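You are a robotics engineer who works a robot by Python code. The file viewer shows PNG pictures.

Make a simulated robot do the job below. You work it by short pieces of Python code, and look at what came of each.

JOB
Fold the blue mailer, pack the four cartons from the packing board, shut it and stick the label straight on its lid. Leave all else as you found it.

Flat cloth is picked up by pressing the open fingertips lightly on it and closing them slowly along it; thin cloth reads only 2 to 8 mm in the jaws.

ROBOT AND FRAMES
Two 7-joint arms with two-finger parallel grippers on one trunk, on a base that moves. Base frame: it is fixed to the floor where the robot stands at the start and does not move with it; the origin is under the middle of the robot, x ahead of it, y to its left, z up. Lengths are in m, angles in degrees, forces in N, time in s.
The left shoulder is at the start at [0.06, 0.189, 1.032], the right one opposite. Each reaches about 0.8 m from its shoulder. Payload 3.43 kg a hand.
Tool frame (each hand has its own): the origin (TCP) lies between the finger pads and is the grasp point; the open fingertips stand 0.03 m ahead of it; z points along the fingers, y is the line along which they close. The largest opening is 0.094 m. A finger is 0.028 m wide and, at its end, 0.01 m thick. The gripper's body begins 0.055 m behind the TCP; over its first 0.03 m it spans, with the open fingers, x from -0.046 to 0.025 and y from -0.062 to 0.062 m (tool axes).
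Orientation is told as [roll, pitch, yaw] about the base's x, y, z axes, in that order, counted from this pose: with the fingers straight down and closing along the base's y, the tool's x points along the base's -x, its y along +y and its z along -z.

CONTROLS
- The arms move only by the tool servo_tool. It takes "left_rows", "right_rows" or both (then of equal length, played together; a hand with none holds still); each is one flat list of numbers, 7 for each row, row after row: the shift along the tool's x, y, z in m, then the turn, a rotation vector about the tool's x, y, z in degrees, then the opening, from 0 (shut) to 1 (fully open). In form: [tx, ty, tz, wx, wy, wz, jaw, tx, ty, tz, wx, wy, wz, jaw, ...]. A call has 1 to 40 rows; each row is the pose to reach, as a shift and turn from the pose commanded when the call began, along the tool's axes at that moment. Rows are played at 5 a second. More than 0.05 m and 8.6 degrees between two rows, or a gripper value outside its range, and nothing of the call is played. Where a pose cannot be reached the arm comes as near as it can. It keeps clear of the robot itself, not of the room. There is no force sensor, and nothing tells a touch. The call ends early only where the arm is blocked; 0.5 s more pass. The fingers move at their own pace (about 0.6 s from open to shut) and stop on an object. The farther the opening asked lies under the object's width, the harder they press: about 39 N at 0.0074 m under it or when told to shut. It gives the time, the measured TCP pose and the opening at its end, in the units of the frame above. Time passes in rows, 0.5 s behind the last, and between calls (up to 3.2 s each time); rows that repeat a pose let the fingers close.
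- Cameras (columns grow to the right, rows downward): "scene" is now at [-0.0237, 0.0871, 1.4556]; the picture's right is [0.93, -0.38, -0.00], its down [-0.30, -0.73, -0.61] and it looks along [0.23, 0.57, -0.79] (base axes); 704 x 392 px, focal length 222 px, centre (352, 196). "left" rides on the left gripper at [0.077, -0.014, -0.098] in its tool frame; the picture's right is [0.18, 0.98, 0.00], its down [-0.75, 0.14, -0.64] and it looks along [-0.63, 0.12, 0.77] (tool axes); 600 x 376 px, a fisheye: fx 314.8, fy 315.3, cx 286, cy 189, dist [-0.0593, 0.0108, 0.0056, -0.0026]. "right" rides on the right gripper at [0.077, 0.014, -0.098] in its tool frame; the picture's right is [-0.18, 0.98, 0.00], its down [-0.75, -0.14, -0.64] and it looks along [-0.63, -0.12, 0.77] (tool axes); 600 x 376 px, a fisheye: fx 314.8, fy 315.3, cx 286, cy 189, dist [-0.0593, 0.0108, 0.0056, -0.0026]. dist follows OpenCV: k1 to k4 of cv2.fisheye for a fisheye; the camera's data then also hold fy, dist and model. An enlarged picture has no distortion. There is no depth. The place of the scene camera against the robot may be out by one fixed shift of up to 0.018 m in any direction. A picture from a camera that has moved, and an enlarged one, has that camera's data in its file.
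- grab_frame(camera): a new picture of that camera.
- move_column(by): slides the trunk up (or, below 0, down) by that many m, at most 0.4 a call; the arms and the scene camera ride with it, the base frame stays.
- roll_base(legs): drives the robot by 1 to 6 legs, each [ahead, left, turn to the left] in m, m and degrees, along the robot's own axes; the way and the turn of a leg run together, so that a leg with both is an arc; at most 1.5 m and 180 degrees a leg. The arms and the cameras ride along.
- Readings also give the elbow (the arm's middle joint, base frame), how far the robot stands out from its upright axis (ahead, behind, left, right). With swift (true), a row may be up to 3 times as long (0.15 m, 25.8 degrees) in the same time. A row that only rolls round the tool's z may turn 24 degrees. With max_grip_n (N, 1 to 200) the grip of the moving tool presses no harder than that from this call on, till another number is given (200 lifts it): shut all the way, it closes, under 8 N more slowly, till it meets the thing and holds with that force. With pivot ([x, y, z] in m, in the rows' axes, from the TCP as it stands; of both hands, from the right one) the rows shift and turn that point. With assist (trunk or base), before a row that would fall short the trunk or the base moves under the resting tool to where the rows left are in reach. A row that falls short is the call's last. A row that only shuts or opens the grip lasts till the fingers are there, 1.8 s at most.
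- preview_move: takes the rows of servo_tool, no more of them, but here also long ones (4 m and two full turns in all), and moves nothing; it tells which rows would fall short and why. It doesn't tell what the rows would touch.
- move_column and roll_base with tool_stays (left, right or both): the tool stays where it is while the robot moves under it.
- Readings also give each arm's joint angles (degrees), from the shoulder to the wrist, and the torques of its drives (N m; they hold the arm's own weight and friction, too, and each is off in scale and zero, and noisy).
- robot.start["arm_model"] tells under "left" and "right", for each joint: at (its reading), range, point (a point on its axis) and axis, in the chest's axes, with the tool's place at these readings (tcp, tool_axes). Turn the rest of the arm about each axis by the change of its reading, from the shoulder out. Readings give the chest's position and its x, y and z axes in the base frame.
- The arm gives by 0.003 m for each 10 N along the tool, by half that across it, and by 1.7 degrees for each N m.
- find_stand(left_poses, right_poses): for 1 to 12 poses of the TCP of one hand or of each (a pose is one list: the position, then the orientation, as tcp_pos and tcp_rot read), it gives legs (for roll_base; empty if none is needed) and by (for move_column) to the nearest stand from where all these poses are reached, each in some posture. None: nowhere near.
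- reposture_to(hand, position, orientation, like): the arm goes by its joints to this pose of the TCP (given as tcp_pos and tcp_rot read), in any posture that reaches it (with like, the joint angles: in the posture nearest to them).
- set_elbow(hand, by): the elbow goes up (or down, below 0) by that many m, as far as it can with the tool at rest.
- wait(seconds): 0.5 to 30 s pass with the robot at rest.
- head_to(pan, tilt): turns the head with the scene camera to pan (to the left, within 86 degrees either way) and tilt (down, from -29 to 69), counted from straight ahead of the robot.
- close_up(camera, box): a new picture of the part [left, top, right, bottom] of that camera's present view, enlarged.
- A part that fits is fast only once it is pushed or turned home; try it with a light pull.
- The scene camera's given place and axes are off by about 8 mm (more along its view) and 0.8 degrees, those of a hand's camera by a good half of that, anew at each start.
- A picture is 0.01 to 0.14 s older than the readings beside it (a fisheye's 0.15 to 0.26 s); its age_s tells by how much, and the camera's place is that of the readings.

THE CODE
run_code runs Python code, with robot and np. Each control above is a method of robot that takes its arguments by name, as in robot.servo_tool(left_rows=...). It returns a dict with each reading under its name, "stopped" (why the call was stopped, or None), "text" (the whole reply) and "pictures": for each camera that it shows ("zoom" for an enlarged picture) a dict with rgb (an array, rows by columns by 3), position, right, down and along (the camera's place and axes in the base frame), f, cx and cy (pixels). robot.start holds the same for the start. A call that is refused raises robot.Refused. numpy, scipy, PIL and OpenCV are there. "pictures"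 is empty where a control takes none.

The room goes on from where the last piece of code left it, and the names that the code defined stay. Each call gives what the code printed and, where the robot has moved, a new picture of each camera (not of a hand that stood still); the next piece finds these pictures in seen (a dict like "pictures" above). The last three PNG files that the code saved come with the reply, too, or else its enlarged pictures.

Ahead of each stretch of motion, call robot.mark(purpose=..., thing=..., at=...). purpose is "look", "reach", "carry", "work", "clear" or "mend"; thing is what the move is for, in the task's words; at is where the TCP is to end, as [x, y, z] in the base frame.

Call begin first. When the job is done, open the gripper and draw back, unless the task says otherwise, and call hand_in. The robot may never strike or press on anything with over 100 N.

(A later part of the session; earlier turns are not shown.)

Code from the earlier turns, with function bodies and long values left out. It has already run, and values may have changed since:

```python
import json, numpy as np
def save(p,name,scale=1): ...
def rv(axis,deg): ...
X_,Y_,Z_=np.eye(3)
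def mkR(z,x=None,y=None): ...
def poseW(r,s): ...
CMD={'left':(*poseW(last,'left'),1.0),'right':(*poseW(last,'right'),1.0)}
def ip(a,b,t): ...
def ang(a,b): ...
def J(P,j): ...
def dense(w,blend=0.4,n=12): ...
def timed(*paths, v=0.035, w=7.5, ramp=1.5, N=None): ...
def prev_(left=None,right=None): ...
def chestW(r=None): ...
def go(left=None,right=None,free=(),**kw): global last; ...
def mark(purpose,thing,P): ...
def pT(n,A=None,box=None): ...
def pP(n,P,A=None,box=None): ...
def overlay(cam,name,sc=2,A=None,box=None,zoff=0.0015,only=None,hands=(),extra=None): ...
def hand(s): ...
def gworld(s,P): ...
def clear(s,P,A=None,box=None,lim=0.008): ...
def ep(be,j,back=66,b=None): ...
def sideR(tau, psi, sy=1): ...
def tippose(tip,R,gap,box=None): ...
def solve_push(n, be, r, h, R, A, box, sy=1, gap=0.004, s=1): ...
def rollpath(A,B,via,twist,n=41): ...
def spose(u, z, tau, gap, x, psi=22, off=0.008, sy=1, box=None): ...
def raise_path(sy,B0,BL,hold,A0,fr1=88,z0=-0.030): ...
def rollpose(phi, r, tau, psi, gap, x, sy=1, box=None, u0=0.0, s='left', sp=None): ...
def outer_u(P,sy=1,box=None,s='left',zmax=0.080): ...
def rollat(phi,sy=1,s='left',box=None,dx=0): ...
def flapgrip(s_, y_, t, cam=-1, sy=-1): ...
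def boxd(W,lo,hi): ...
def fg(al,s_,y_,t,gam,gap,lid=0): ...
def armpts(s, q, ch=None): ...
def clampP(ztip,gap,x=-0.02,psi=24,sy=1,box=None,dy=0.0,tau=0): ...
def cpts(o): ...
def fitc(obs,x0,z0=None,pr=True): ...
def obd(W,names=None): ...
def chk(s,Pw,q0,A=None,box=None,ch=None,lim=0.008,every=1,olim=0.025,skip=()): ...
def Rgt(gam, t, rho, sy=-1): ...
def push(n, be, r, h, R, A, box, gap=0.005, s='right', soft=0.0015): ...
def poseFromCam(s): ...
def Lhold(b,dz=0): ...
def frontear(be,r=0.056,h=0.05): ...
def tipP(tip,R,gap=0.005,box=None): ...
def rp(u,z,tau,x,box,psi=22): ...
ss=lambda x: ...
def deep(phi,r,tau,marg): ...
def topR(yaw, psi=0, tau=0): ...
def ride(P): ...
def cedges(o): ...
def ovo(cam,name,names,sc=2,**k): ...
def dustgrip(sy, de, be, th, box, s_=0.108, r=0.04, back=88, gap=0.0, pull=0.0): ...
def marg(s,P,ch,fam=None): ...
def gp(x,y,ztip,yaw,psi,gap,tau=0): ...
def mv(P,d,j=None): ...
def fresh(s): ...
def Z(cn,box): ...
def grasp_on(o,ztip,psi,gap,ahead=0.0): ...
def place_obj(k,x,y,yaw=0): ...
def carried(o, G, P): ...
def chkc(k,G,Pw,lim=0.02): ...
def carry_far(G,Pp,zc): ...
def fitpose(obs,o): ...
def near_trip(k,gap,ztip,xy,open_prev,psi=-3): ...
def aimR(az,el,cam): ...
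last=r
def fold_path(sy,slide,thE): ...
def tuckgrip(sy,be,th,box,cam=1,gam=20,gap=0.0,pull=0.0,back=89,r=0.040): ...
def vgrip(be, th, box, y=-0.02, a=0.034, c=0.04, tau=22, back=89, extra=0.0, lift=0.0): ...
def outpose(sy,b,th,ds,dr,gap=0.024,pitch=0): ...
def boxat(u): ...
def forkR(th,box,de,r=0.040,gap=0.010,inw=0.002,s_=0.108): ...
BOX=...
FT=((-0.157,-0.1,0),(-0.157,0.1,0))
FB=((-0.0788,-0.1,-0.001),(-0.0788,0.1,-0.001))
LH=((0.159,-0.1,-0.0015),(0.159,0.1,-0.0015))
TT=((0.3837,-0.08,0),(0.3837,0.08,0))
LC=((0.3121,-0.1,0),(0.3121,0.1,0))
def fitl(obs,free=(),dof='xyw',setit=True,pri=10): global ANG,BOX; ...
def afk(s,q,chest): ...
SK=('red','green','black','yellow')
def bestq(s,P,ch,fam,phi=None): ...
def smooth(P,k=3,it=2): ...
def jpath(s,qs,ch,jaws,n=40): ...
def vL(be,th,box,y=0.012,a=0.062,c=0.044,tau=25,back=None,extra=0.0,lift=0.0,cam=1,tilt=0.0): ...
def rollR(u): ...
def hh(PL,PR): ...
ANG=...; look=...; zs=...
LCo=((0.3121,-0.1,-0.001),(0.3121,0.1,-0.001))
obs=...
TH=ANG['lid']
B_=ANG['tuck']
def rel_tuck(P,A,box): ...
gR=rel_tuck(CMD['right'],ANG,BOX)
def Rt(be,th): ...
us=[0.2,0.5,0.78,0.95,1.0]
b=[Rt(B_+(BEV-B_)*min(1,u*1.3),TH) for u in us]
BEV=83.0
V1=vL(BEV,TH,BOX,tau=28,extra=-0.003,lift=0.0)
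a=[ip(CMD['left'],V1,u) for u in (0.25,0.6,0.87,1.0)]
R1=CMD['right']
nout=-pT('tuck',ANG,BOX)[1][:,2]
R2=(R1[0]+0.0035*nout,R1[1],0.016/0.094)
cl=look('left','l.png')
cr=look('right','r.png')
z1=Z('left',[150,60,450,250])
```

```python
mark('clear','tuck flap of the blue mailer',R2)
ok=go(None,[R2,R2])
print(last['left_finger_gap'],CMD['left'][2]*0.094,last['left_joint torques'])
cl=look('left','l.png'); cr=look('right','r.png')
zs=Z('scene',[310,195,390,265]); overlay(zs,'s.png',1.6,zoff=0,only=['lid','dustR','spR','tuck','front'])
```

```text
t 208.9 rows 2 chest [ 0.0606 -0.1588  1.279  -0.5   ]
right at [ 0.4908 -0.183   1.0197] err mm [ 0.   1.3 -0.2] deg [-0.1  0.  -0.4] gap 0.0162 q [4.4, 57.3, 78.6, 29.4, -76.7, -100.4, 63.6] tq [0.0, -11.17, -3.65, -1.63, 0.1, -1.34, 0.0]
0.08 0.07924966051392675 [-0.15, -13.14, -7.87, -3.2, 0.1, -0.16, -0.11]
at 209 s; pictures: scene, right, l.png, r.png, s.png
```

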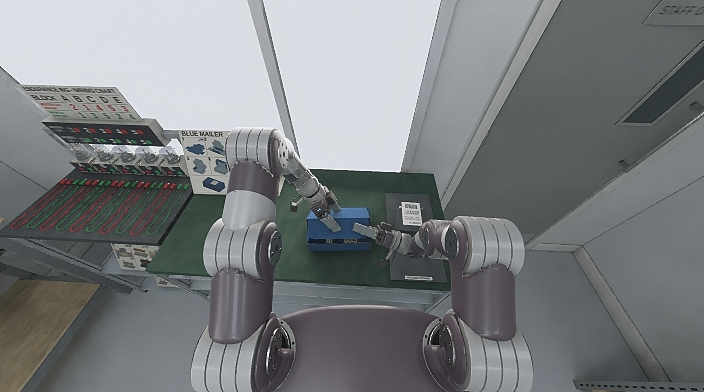

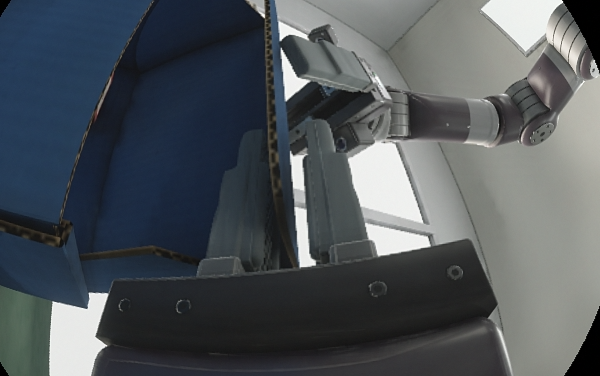

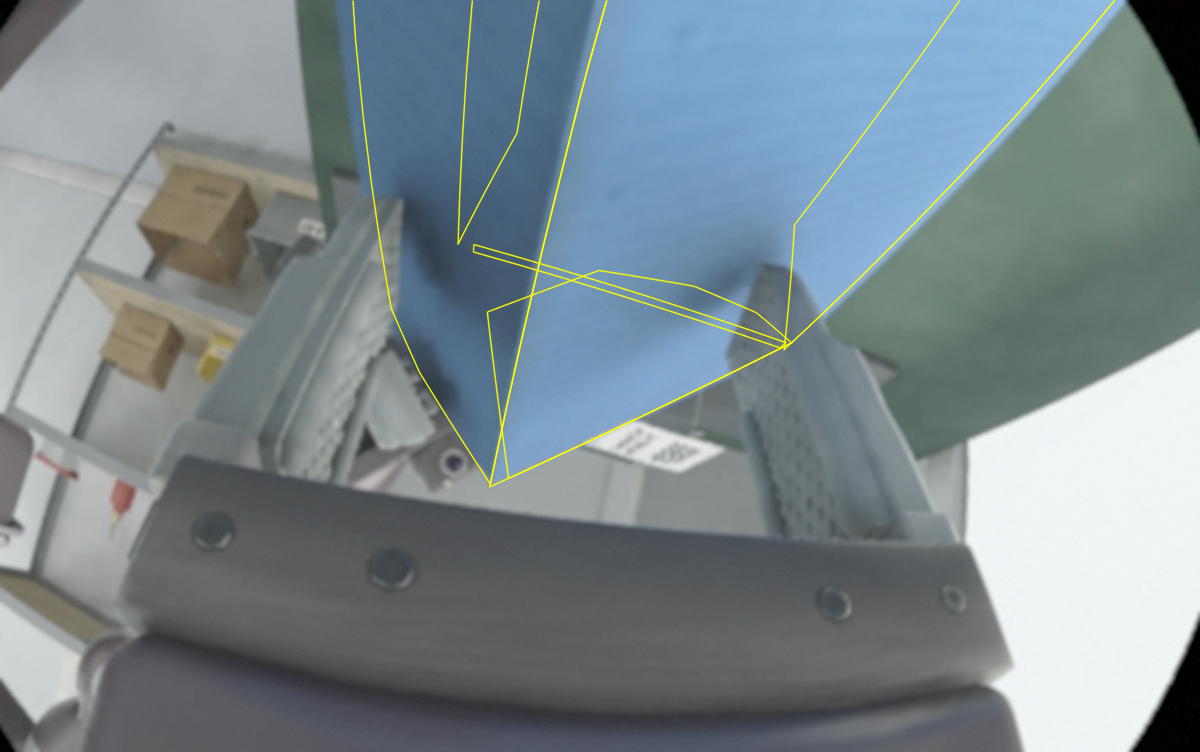

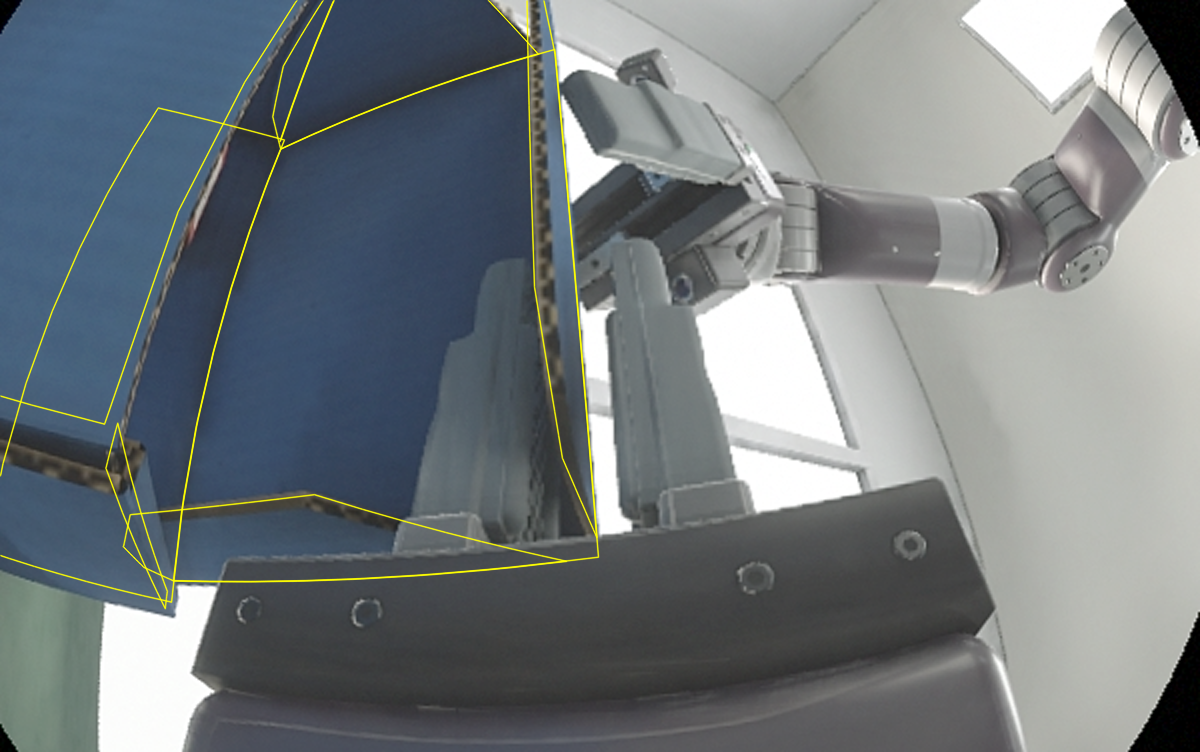

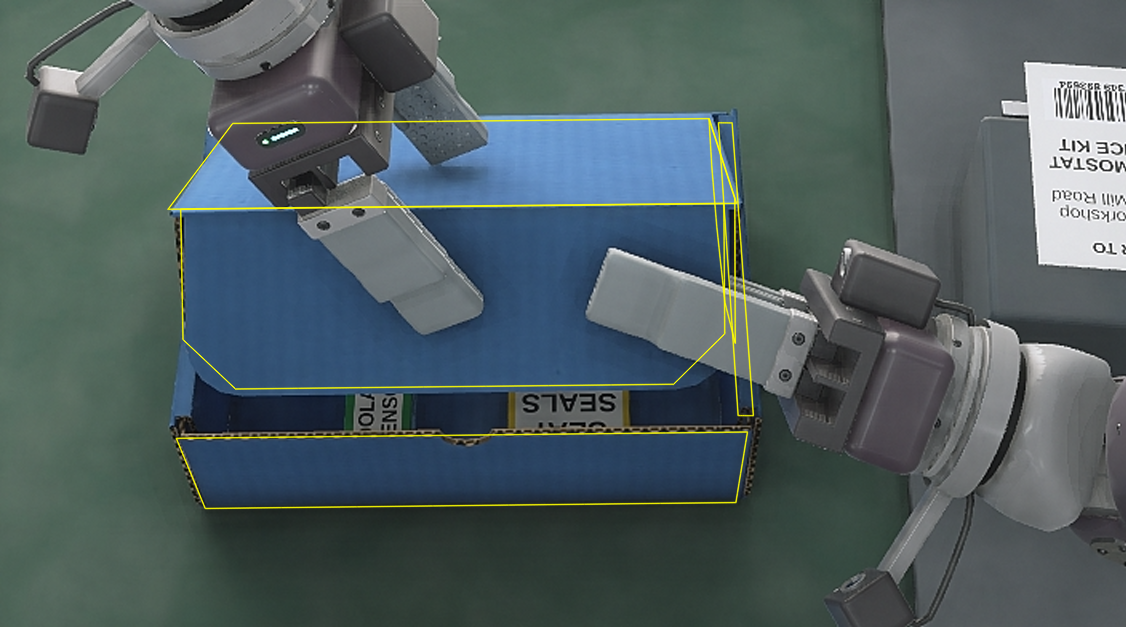

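```python
R2=CMD['right']; ey=BOX[1][:,1]
R3=(R2[0]-0.072*ey+np.array([-0.006,0,0.004]),R2[1],0.022/0.094)
pR=[J(ip(R2,R3,u),j) for u,j in((0.2,R2[2]),(0.55,R2[2]),(0.87,R2[2]),(1,R2[2]))]
print(clear('right',pR[-1],lim=0.02),{k:{n:round(d,3) for n,d in obd(W,['disp','board']).items()} for k,W in gworld('right',pR[-1]).items()})
g0=CMD['left'][2]*0.094
bes=[83,83,83,83,89,94.5,100,105.5,105.5]; ths=[TH,TH,TH,TH+1.2,TH+3.5,TH+6,TH+8.5,TH+10.5,TH+11.5]
pL=[vL(be,th,BOX,tau=28,extra=-0.003-0.001*(be-83)/22.5) for be,th in zip(bes,ths)]
AA=[dict(ANG,tuck=be,lid=th) for be,th in zip(bes,ths)]
print([round(p[2]*94,1) for p in pL],g0)
for A in AA: print(pP('tuck',[0.3837,0,0],A,BOX)-pP('front',[-0.157,0,0],A,BOX))
chk('left',pL,last['left_joint angles'],AA,BOX,lim=0.02,skip=SK)
r=prev_(pL,pR)
```

```text
f-/tuck:16.8 f-/dustR:19.8 {'f+': {'disp': np.float64(0.1), 'board': np.float64(0.138)}, 'f-': {'disp': np.float64(0.069), 'board': np.float64(0.115)}, 'body': {'disp': np.float64(0.036), 'board': np.float64(0.049)}, 'cam': {'disp': np.float64(0.097), 'board': np.float64(0.063)}}
[np.float64(79.2), np.float64(79.2), np.float64(79.2), np.float64(79.2), np.float64(75.5), np.float64(71.8), np.float64(68.0), np.float64(64.1), np.float64(64.1)] 0.07924966051392675
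[-0.0075 -0.      0.0563]
[-0.0075 -0.      0.0563]
[-0.0075 -0.      0.0563]
[-0.0086 -0.      0.0528]
[-0.0049 -0.      0.0409]
[-0.0008 -0.      0.0299]
[0.0044 0.     0.0198]
[0.0104 0.     0.0122]
[0.0102 0.     0.0096]
reach 9 of 9
0 [ 0.532 -0.083  1.041] 0.84 [-2, 47, 12, 90, -138, -45, 61] f+/lid:-1.4 f-/tuck:-1.3 
1 [ 0.532 -0.083  1.041] 0.84 [-2, 47, 12, 90, -138, -45, 61] f+/lid:-1.4 f-/tuck:-1.3 
2 [ 0.532 -0.083  1.041] 0.84 [-2, 47, 12, 90, -138, -45, 61] f+/lid:-1.4 f-/tuck:-1.3 
3 [ 0.53  -0.083  1.039] 0.84 [-2, 43, 21, 86, -138, -45, 59] f+/lid:-1.4 f-/tuck:-1.3 
4 [ 0.526 -0.083  1.033] 0.8 [-2, 38, 29, 85, -133, -40, 53] f+/lid:-1.3 f-/tuck:-1.1 
5 [ 0.523 -0.083  1.027] 0.76 [-2, 33, 37, 84, -127, -36, 45] f+/lid:-1.2 f-/tuck:-1.3 
6 [ 0.521 -0.083  1.021] 0.72 [-2, 29, 43, 84, -119, -32, 36] f+/lid:-1.1 f-/lid:19.2 f-/tuck:-1.4 
7 [ 0.519 -0.083  1.016] 0.68 [-2, 27, 47, 84, -110, -30, 26] f+/lid:-1.0 f-/lid:16.5 f-/tuck:-1.3 
8 [ 0.518 -0.083  1.014] 0.68 [-2, 25, 50, 83, -109, -29, 24] f+/lid:-1.0 f-/lid:16.5 f-/tuck:-1.3 
preview: every row is in reach
at 209 s; pictures: scene
```

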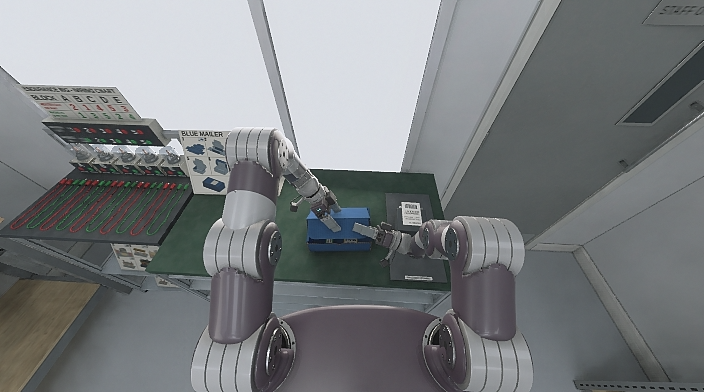

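```python
mark('work','tuck flap of the blue mailer',pL[-1])
ok=go(pL,pR)
ANG=AA[-1]
cl=look('left','l.png'); cr=look('right','r.png')
zs=Z('scene',[310,195,390,265]); overlay(zs,'s.png',1.6,zoff=0,only=['lid','dustR','spR','tuck','front'])
```

```text
t 211.0 rows 9 chest [ 0.0608 -0.1589  1.2789 -0.5   ]
left at [ 0.5188 -0.0823  1.0126] err mm [ 1.1  0.4 -1.1] deg [-0.2 -0.1 -0.1] gap 0.0638 q [-2.1, 44.2, 14.3, 107.1, -94.6, -27.8, 8.0] tq [0.28, -13.16, -7.7, -2.39, 0.14, -0.36, -0.09]
right at [ 0.4851 -0.2538  1.0218] err mm [ 0.1  2.5 -2.1] deg [-0.  -0.1 -0.3] gap 0.0162 q [17.1, 57.8, 77.0, 29.4, -88.6, -103.6, 65.1] tq [0.07, -11.65, -3.42, -1.43, 0.16, -1.21, -0.05]
at 211 s; pictures: scene, right, left, l.png, r.png, s.png
```

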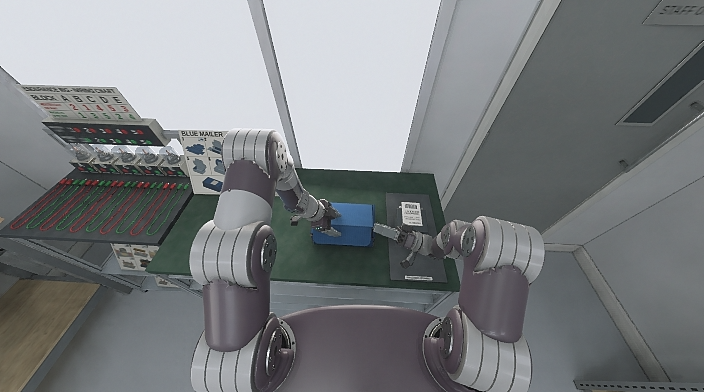

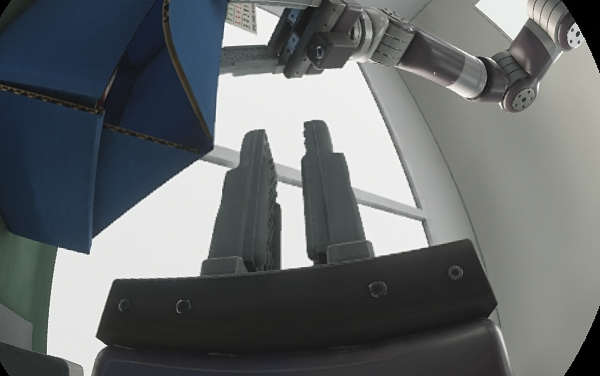

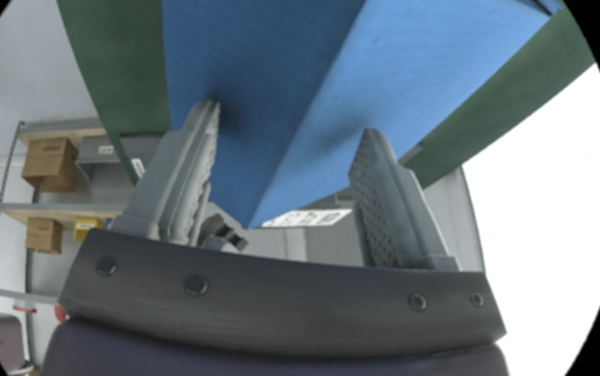

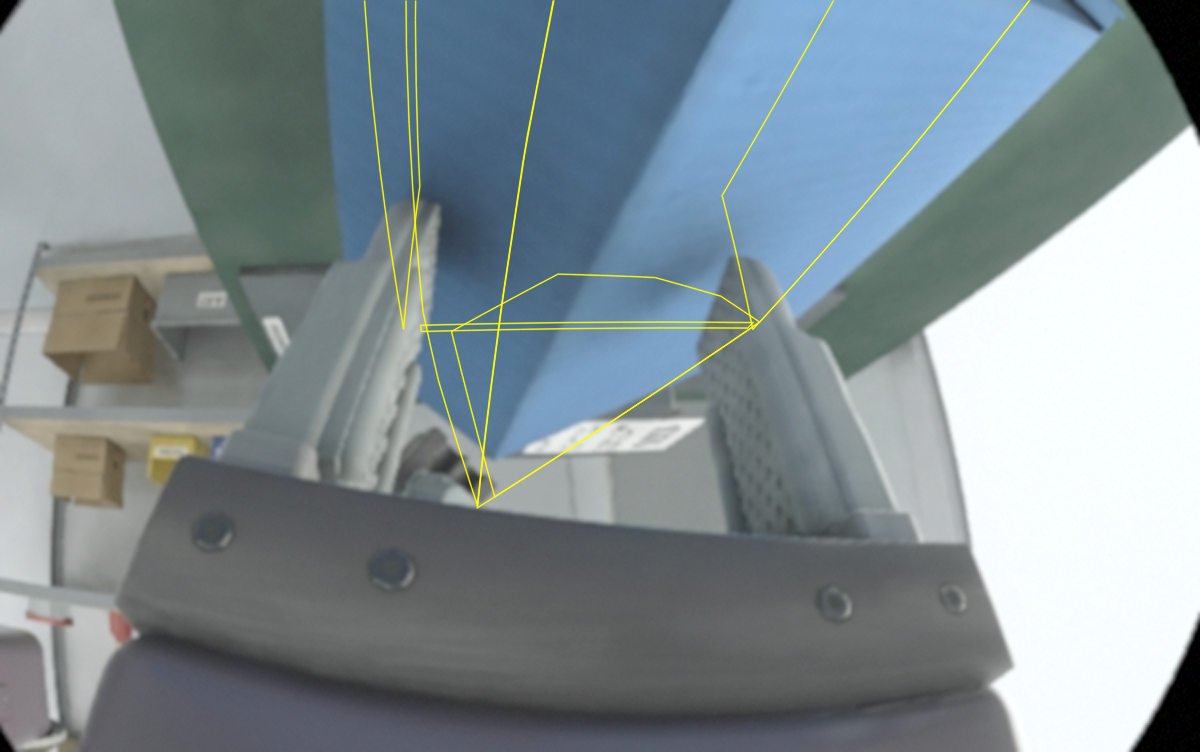

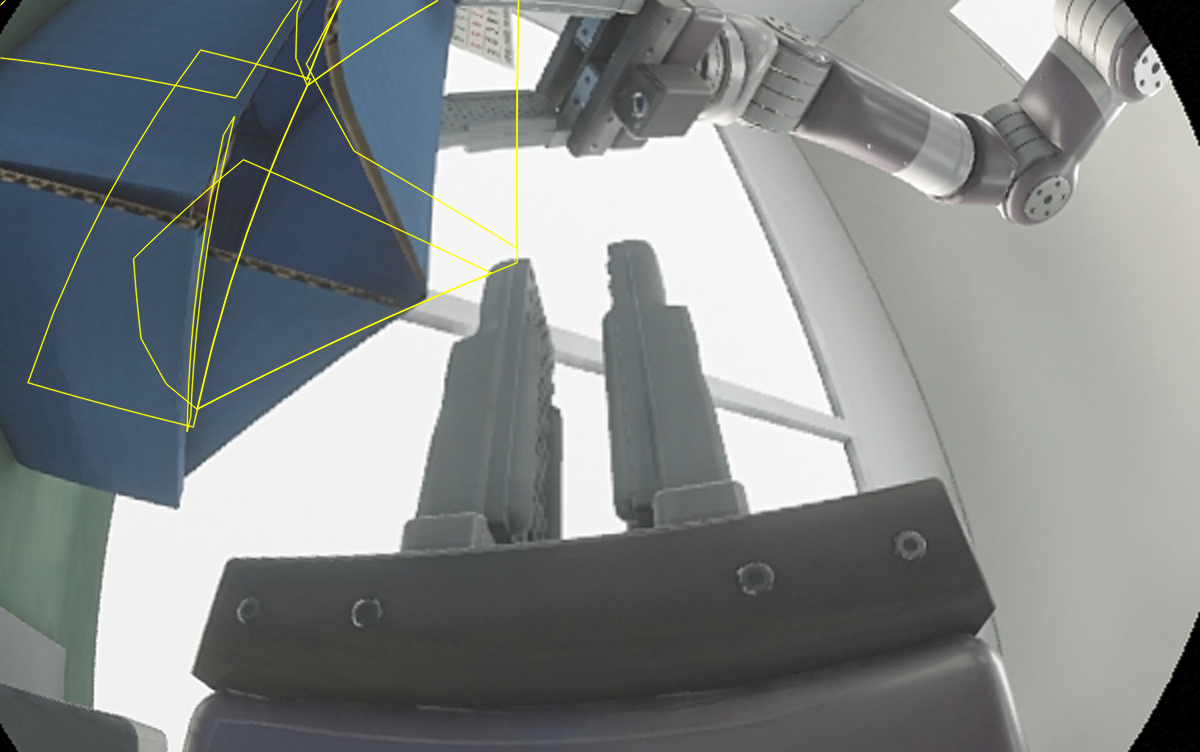

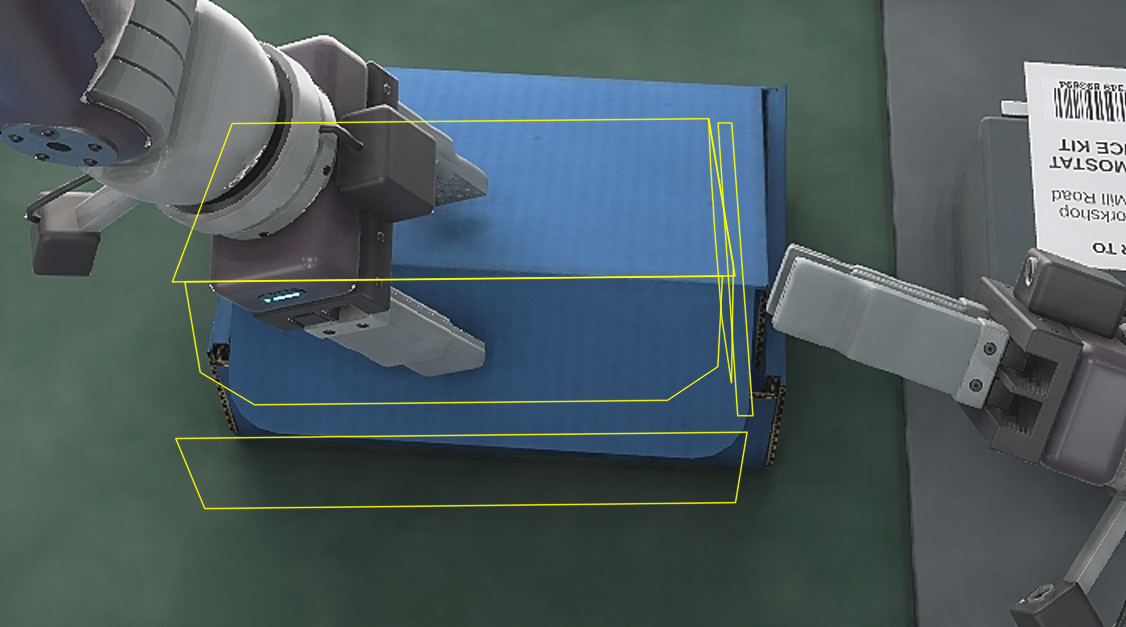

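```python
obs=[(zs,1.6,762,88,'lid',(0.159,-0.1118,-0.0015)),(zs,1.6,400,68,'lid',*LH),(zs,1.6,767,286,'lid',(0.3121,-0.1118,-0.001)),(zs,1.6,400,266,'lid',*LCo),
 (zs,1.6,290,435,'tuck',*TT),(zs,1.6,685,458,'tuck',*TT),(zs,1.6,218,363,'front',(-0.157,0.1198,0)),(zs,1.6,777,396,'front',(-0.157,-0.1198,0)),(zs,1.6,237,432,'front',(-0.0788,0.1198,0)),(zs,1.6,768,466,'front',(-0.0788,-0.1198,0)),
 (cr,2,198,218,'front',(-0.157,-0.1198,0)),(cr,2,425,295,'lid',(0.3121,-0.1118,0)),(cr,2,450,10,'lid',*LC),(cr,2,333,20,'tuck',*TT),
 (cl,2,495,457,'lid',(0.3121,-0.1118,-0.001)),(cl,2,730,2,'lid',*LCo),(cl,2,1100,30,'lid',(0.159,0.1118,-0.001)),(cl,2,805,315,'lid',*LH),(cl,2,326,20,'tuck',*TT),(cl,2,341,240,'tuck',*TT)]
ANG=dict(ANG,tuck=70); BOX=(BOX[0]+[0.03,-0.015,0],BOX[1])
_b,_A=fitl(obs,('back','lid','tuck','front'),'xywzrp',setit=False,pri=50)
_b,_A=fitl(obs,('back','lid','tuck','front'),'xywz',setit=True,pri=50)
cl=look('left','l.png'); cr=look('right','r.png'); overlay(zs,'s.png',1.6,zoff=0,only=['lid','dustR','spR','tuck','front'])
print(clear('left',J(poseW(last,'left'),0.0638/0.094),lim=0.02))
```

```text
box [ 0.5853 -0.1186  0.8604] rpy [-0.2  0.6 -4.3] {'back': 92.2, 'lid': 67.3, 'tuck': 59.2, 'front': 85.3} res mm [ 1.   0.   0.5 -0.4 -0.1  0.1  0.6  1.1  3.8  2.1  2.8  1.8 -0.4  1.   1.5  0.1  4.1  0.4  0.5  0.3]
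box [ 0.5859 -0.1181  0.8601] rpy [ 0.   0.  -4.2] {'back': 92.1, 'lid': 66.8, 'tuck': 59.4, 'front': 86.0} res mm [ 1.2 -0.2  0.3 -0.3 -0.1  0.1  0.6  1.2  3.7  2.5  2.8  1.9 -1.2  1.4  1.5  0.2  3.9  0.3  0.7  0.3]
f+/lid:2.3 f-/tuck:-0.8
at 211 s; pictures: l.png, r.png, s.png
```

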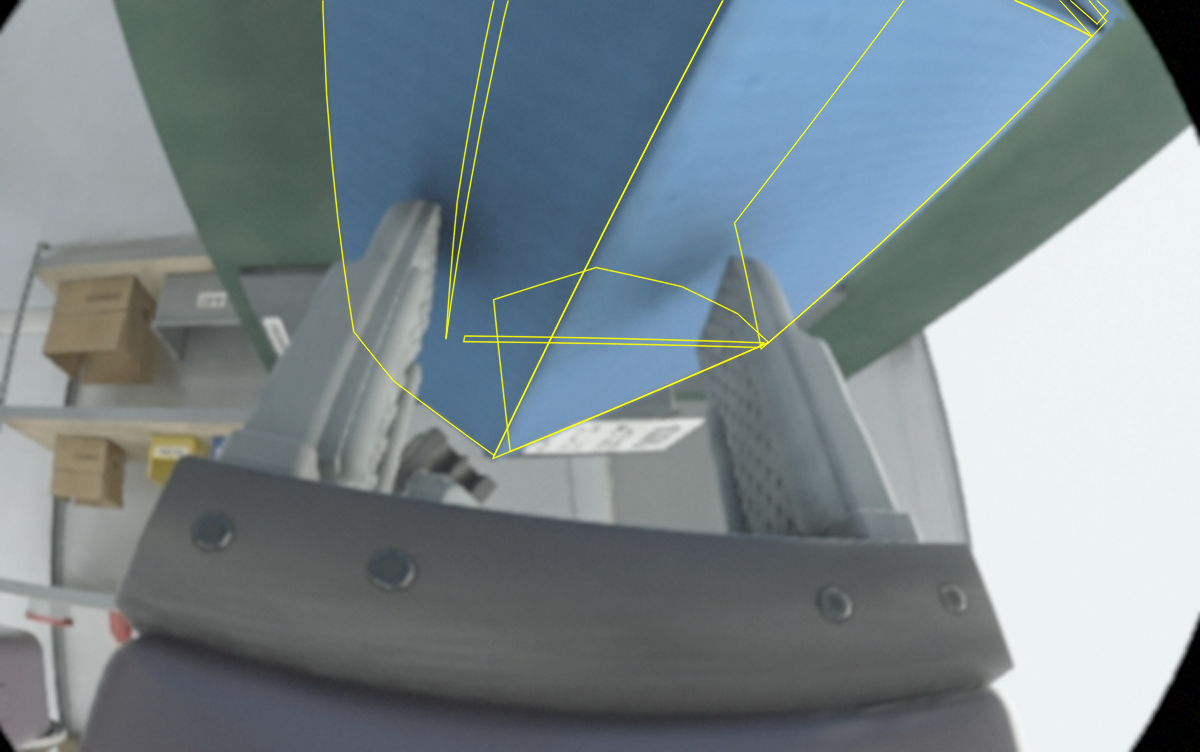

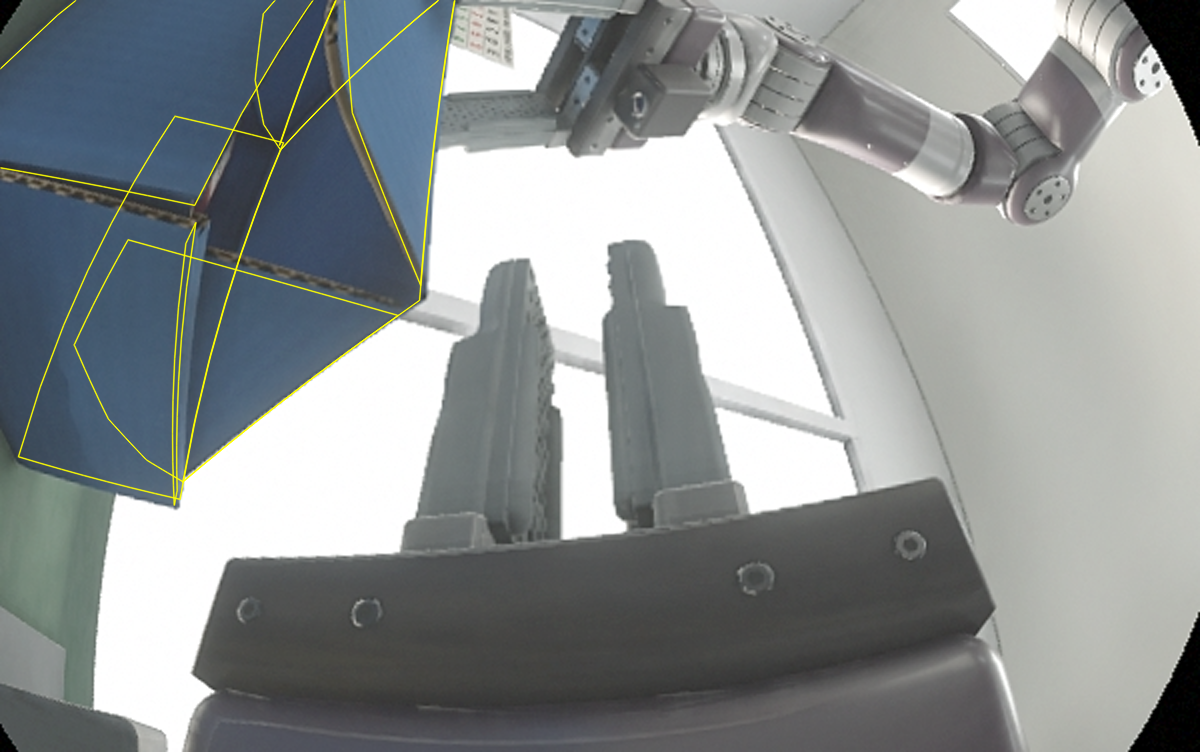

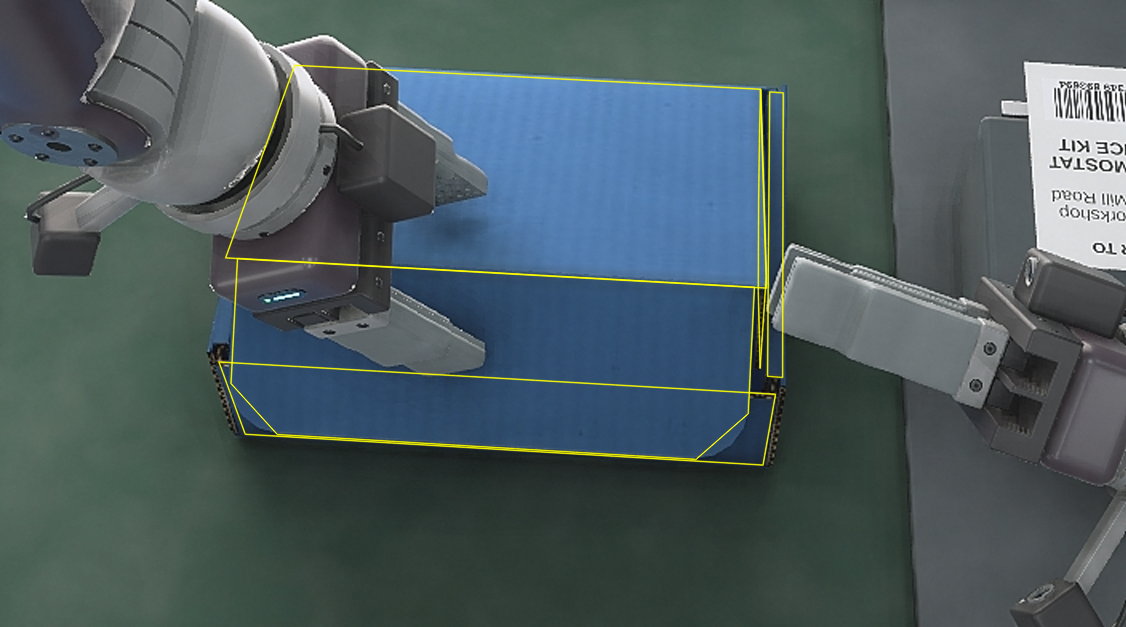

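```python
BKw=ANG['back']; TH=ANG['lid']; B_=ANG['tuck']; ch=chestW()
ML=J(poseW(last,'left'),last['left_finger_gap']/0.094); g=last['left_finger_gap']
def loc(n,X,A=None,box=None):
    t,R=pT(n,A,box); return (np.asarray(X)-t)@R
for P in(ML,CMD['left']):
  for x in(0.012,-0.012):
    print(x,'near',loc('tuck',P[0]+P[1]@[x,-g/2,0.03])-[0.3121,0,0],'far',loc('lid',P[0]+P[1]@[x,g/2,0.03])-[0.3121,0,0])
print(clear('right',hand('right')[0]+(0.017/0.094,),lim=0.03))
def stopR(y=0.02,h=0.052,tau=35,psi=12,d=0.0,gap=0.0,box=None,cam=-1,up=0.0):
    box=box or BOX; Rb=box[1]
    z=rv(Y_,-psi)@np.array([0,np.sin(np.radians(tau)),-np.cos(np.radians(tau))]); R=Rb@mkR(z,x=rv(Y_,-psi)@np.array([0,cam*np.cos(np.radians(tau)),cam*np.sin(np.radians(tau))]))
    tip=pP('back',[0.0788+h,y,0],None,box); P=(tip-0.03*R[:,2]+Rb@[0.05,0,0],R,gap/0.094)
    lo,hi=-0.06,0.02
    for _ in range(16):
        m=(lo+hi)/2; Q=(P[0]+Rb[:,0]*m,R,max(gap,0.004)/0.094); W=np.vstack(list(gworld('right',Q).values()))
        ins=loc('back',W,None,box); bad=((ins[:,2]>-0.0015)&(ins[:,0]<0.160)).any()
        if bad: lo=m
        else: hi=m
    return (P[0]+Rb[:,0]*(hi+d)+[0,0,up],R,gap/0.094)
for tau in(25,35,45):
    for psi in(0,8,15):
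        S=stopR(tau=tau,psi=psi); print(tau,psi,S[0].round(3),marg('right',S,ch,-1),marg('right',S,ch,1),round(hh(ML,S),3),clear('right',J(S,0.04),lim=0.012))
```

```text
0.012 near [ 0.0343  0.0253 -0.0014] far [-0.0355  0.0301 -0.0046]
-0.012 near [ 0.0278  0.004  -0.0104] far [-0.031   0.0088 -0.0149]
0.012 near [ 0.0345  0.0249 -0.003 ] far [-0.034   0.0297 -0.0052]
-0.012 near [ 0.028   0.0036 -0.0119] far [-0.0296  0.0085 -0.0154]
f-/lid:16.9 f-/tuck:16.8 f-/dustR:24.1
25 0 [ 0.682 -0.118  0.939] None None 0.066 f+/back:0.0 f+/lid:0.4
25 8 [ 0.682 -0.118  0.939] (17, [-147, -41, 85]) (14, [33, 41, -95]) 0.057 f+/back:0.0 f+/lid:0.1
25 15 [ 0.683 -0.118  0.938] (26, [-138, -28, 72]) (27, [42, 28, -108]) 0.049 f+/back:0.0 f+/lid:0.0 body/lid:4.9
35 0 [ 0.682 -0.122  0.937] (18, [-140, -59, 85]) None 0.068 f+/back:0.0 f+/lid:0.5 body/lid:11.7
35 8 [ 0.682 -0.122  0.936] (33, [-131, -43, 69]) (12, [51, 42, -114]) 0.062 f+/back:0.1 f+/lid:0.1 body/lid:3.2 cam/lid:7.1 cam/dustR:7.1
35 15 [ 0.683 -0.123  0.936] (40, [-120, -35, 54]) (21, [62, 34, -129]) 0.057 f+/back:0.2 f+/lid:0.2 body/lid:-1.4 cam/back:9.4 cam/lid:3.5 cam/dustR:3.5 cam/outR:10.6 cam/spR:9.0 cam/inR:9.0
45 0 [ 0.698 -0.128  0.933] None None 0.089 body/lid:5.7 cam/back:3.9 cam/lid:10.0 cam/beR:3.9 cam/dustR:10.0 cam/outR:-0.7 cam/spR:4.4 cam/inR:6.2
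45 8 [ 0.699 -0.128  0.933] (20, [-125, -55, 66]) (0, [55, 55, -114]) 0.084 body/back:6.8 body/lid:-0.8 cam/back:4.3 cam/lid:9.6 cam/beR:4.3 cam/dustR:9.6 cam/outR:-0.3 cam/spR:4.5 cam/inR:6.3
45 15 [ 0.718 -0.129  0.932] None None 0.098 body/back:0.0 body/lid:0.6
at 211 s; pictures: none, as the robot has not moved
```

```python
S=stopR(y=0.022,h=0.060,tau=27,psi=7,gap=0.0162,d=0.0)
print(S[0],marg('right',S,ch,-1),clear('right',S,dict(ANG,lid=56,tuck=100),lim=0.025))
ex=BOX[1][:,0]
R0=CMD['right']
Sa=(S[0]+0.014*ex+np.array([0,-0.008,0.012]),S[1],S[2]); Sb=(S[0]+0.014*ex+np.array([0,-0.035,0.075]),S[1],S[2])
Ra=ip(R0,S,0.3); Ra=(np.array([0.53,-0.275,1.065]),Ra[1],S[2]); Rb=ip(R0,S,0.75); Rb=(np.array([0.65,-0.235,1.055]),Rb[1],S[2])
Sf=(S[0]-0.001*ex,S[1],S[2])
fullR=dense([R0,Ra,Rb,Sb,Sa,Sf],[0,0.45,0.45,0.45,0.4,0],10)
pR=timed(fullR,v=0.032,w=7.2,ramp=2); print(len(pR))
chk('right',pR,last['right_joint angles'],ANG,BOX,lim=0.025,skip=SK,olim=0.04)
print([float(round(hh(CMD['left'],b),3)) for b in pR])
r=prev_(None,pR)
```

```text
[ 0.6869 -0.1172  0.9465] (18, [-145, -44, 84]) f+/back:0.0 f+/lid:0.0 body/lid:13.2
18
reach 18 of 18
0 [ 0.488 -0.258  1.026] 0.17 [17, 57, 74, 32, -90, -103, 64] f-/lid:18.8 f-/tuck:19.6 body~disp:37
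1 [ 0.496 -0.261  1.034] 0.17 [18, 53, 76, 31, -93, -100, 65] f-/lid:20.4 f-/tuck:22.0 body~disp:39
2 [ 0.507 -0.266  1.044] 0.17 [18, 49, 75, 32, -97, -96, 64]  
3 [ 0.52  -0.269  1.053] 0.17 [18, 45, 73, 34, -101, -93, 64]  
4 [ 0.534 -0.269  1.058] 0.17 [17, 43, 70, 34, -104, -89, 64]  
5 [ 0.551 -0.266  1.061] 0.17 [15, 43, 67, 34, -107, -85, 64]  
6 [ 0.57  -0.261  1.061] 0.17 [13, 43, 64, 33, -110, -81, 65]  
7 [ 0.589 -0.255  1.06 ] 0.17 [11, 44, 60, 32, -114, -77, 66]  
8 [ 0.609 -0.248  1.058] 0.17 [8, 46, 57, 29, -118, -73, 68]  
9 [ 0.628 -0.239  1.055] 0.17 [5, 48, 53, 27, -122, -69, 71]  
10 [ 0.647 -0.227  1.051] 0.17 [2, 51, 50, 23, -128, -66, 74]  
11 [ 0.664 -0.21   1.045] 0.17 [-1, 55, 44, 24, -133, -62, 76]  
12 [ 0.68  -0.187  1.035] 0.17 [-5, 59, 37, 24, -139, -58, 80]  
13 [ 0.693 -0.163  1.021] 0.17 [-9, 66, 29, 23, -145, -54, 84]  
14 [ 0.701 -0.144  0.998] 0.17 [-12, 75, 22, 19, -150, -54, 88]  
15 [ 0.7   -0.131  0.969] 0.17 [-13, 83, 16, 17, -150, -53, 89] f+/back:22.4 f+/lid:22.4 
16 [ 0.691 -0.121  0.951] 0.17 [-15, 84, 18, 16, -149, -51, 89] f+/back:5.3 f+/lid:5.3 
17 [ 0.686 -0.117  0.947] 0.17 [-15, 82, 20, 17, -148, -49, 88] f+/back:-1.0 f+/lid:-1.0 body/lid:21.2 
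[0.118, 0.124, 0.134, 0.137, 0.138, 0.137, 0.133, 0.127, 0.123, 0.119, 0.117, 0.116, 0.115, 0.11, 0.093, 0.083, 0.07, 0.064]
preview: every row is in reach
at 211 s; pictures: scene
```

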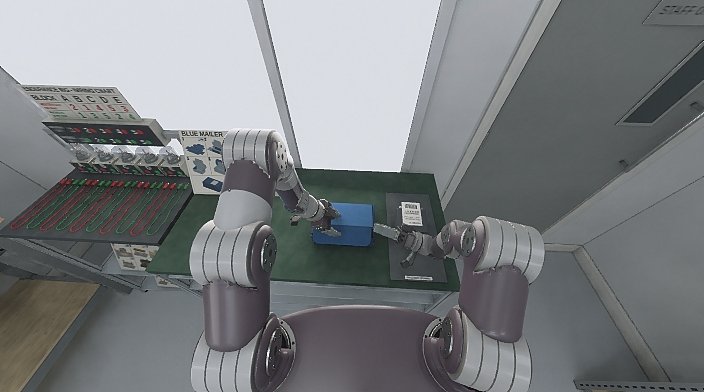

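```python
mark('mend','blue mailer',Sf)
ok=go(None,pR)
cl=look('left','l.png'); cr=look('right','r.png')
zs=Z('scene',[305,180,395,260]); overlay(zs,'s.png',1.6,zoff=0,only=['lid','dustR','spR','tuck','front'])
```

```text
t 215.1 rows 18 chest [ 0.0614 -0.1594  1.2767 -0.5   ]
right at [ 0.6869 -0.1151  0.9484] err mm [1.1 2.  1.9] deg [ 0.1 -0.5 -0.2] gap 0.0158 q [-15.1, 80.9, 21.1, 18.1, -148.3, -48.2, 88.3] tq [-0.97, -15.96, -5.73, -2.41, 0.24, -0.49, -0.07]
at 215 s; pictures: scene, right, l.png, r.png, s.png
```

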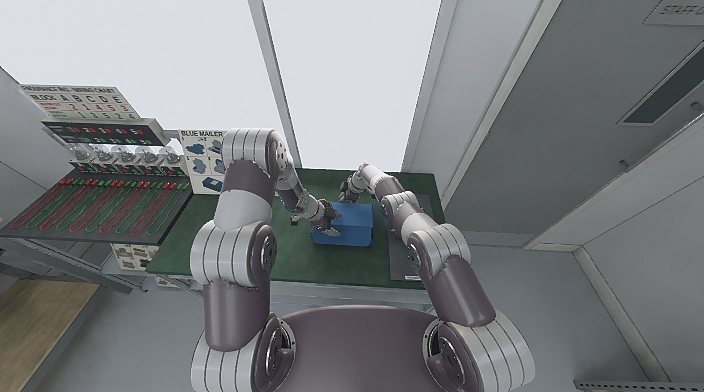

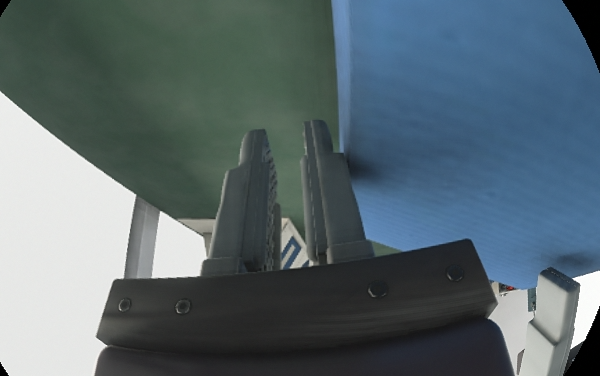

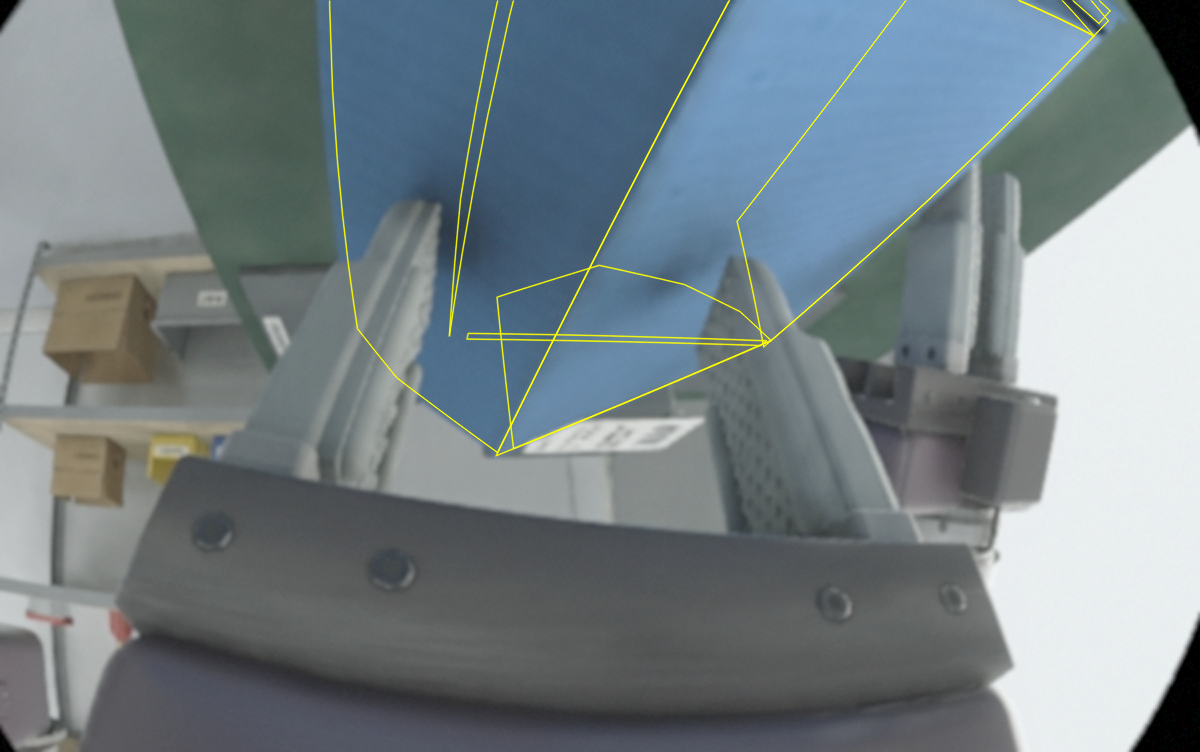

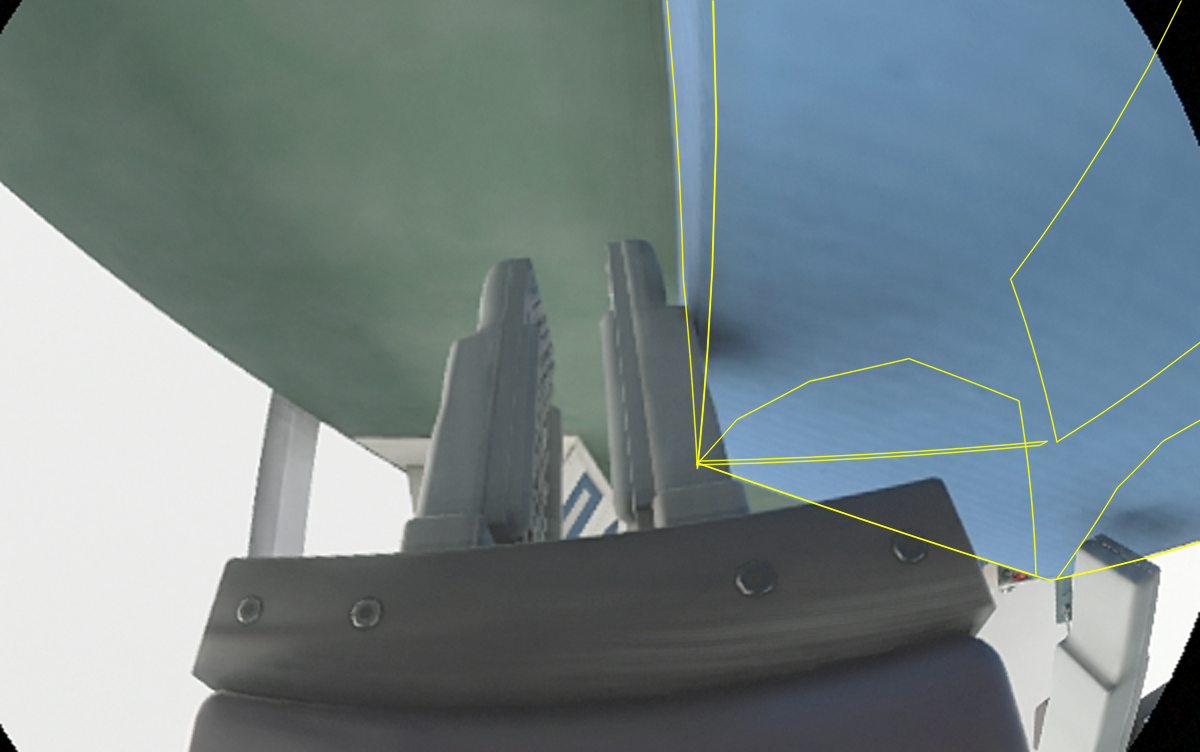

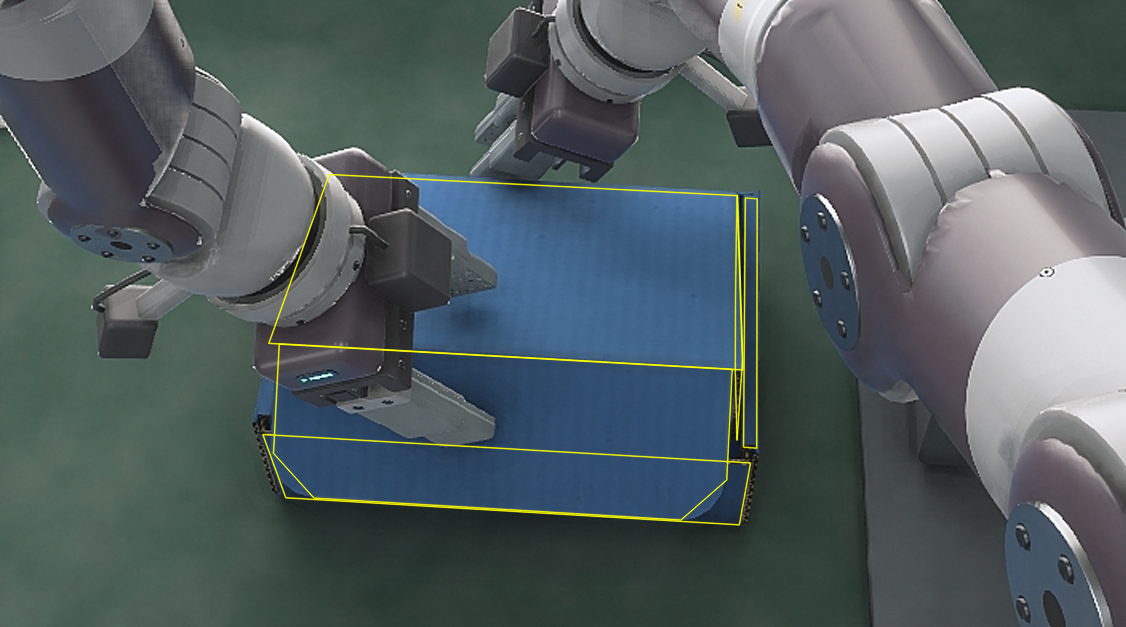

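```python
from scipy.optimize import brentq
gL=CMD['left'][2]*0.094
NEAR=np.array([0.012,-gL/2,0.03]); FAR=np.array([0.012,gL/2,0.03])
def setc():
    global cT,RL0
    P=CMD['left']; cT=loc('tuck',P[0]+P[1]@NEAR); RL0=P[1]; print('contact',cT-[0.3121,0,0],'far',loc('lid',P[0]+P[1]@FAR)-[0.3121,0,0])
def pushL(th,be,h=0.005):
    A=dict(ANG,lid=th,tuck=be); p2=pP('tuck',cT,A); ey=BOX[1][:,1]
    f=lambda ph: -loc('lid',p2+rv(ey,ph)@RL0@(FAR-NEAR),A)[2]-h
    ph=brentq(f,-35,35); R=rv(ey,ph)@RL0
    return (p2-R@NEAR,R,CMD['left'][2]),A
setc()
wp=[(TH,B_),(TH-0.3,64),(TH-1.2,70),(TH-3,76),(TH-5.2,82),(TH-7.2,87),(TH-8,89)]
res=[pushL(t,b) for t,b in wp[1:]]; pL=[x[0] for x in res]; AA=[x[1] for x in res]
for A,P in zip(AA,pL): print((pP('tuck',[0.3837,0,0],A,BOX)-pP('front',[-0.157,0,0],A,BOX)),P[1][:,2].round(2),round(hh(P,CMD['right']),3))
chk('left',pL,last['left_joint angles'],AA,BOX,lim=0.012,skip=SK)
r=prev_(pL)
if 'every row is in reach' in r['text']:
    mark('work','tuck flap of the blue mailer',pL[-1])
    ok=go(pL); ANG=AA[-1]
    cl=look('left','l.png'); cr=look('right','r.png')
    zs=Z('scene',[305,180,395,260]); overlay(zs,'s.png',1.6,zoff=0,only=['lid','dustR','spR','tuck','front'])
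```

```text
contact [ 0.0346  0.0249 -0.0031] far [-0.0341  0.0298 -0.0053]
[-0.0349  0.0026  0.0096] [ 0.18 -0.47 -0.86] 0.063
[-0.0296  0.0022  0.0074] [ 0.19 -0.47 -0.86] 0.06
[-0.0237  0.0018  0.0084] [ 0.19 -0.47 -0.86] 0.056
[-0.0174  0.0013  0.0109] [ 0.17 -0.47 -0.87] 0.051
[-0.0118  0.0009  0.0136] [ 0.15 -0.47 -0.87] 0.047
[-0.0095  0.0007  0.0147] [ 0.14 -0.47 -0.87] 0.045
reach 6 of 6
0 [ 0.519 -0.083  1.013] 0.68 [-2, 42, 18, 106, -92, -28, 5] f+/lid:2.7 f-/tuck:0.8 
1 [ 0.521 -0.083  1.013] 0.68 [-2, 41, 19, 105, -90, -28, 3] f+/lid:2.7 f-/tuck:0.9 
2 [ 0.525 -0.083  1.016] 0.68 [-2, 39, 24, 101, -95, -28, 8] f+/lid:2.7 f-/tuck:0.9 
3 [ 0.53  -0.084  1.019] 0.68 [-2, 39, 24, 99, -100, -28, 15] f+/lid:2.7 f-/tuck:1.0 
4 [ 0.535 -0.084  1.022] 0.68 [-2, 39, 24, 97, -107, -29, 22] f+/lid:2.7 f-/tuck:1.1 
5 [ 0.537 -0.084  1.023] 0.68 [-2, 42, 19, 100, -108, -29, 23] f+/lid:2.7 f-/tuck:1.1 
preview: every row is in reach
t 216.6 rows 6 chest [ 0.0613 -0.1593  1.2767 -0.5   ]
left at [ 0.5337 -0.0851  1.023 ] err mm [-2.9 -1.  -0.1] deg [-0.2  0.3 -0.2] gap 0.0641 q [-2.3, 47.1, 8.1, 106.1, -105.5, -28.8, 20.5] tq [0.76, -14.09, -9.04, -4.45, 0.65, 0.05, -0.2]
at 217 s; pictures: scene, left, l.png, r.png, s.png
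```

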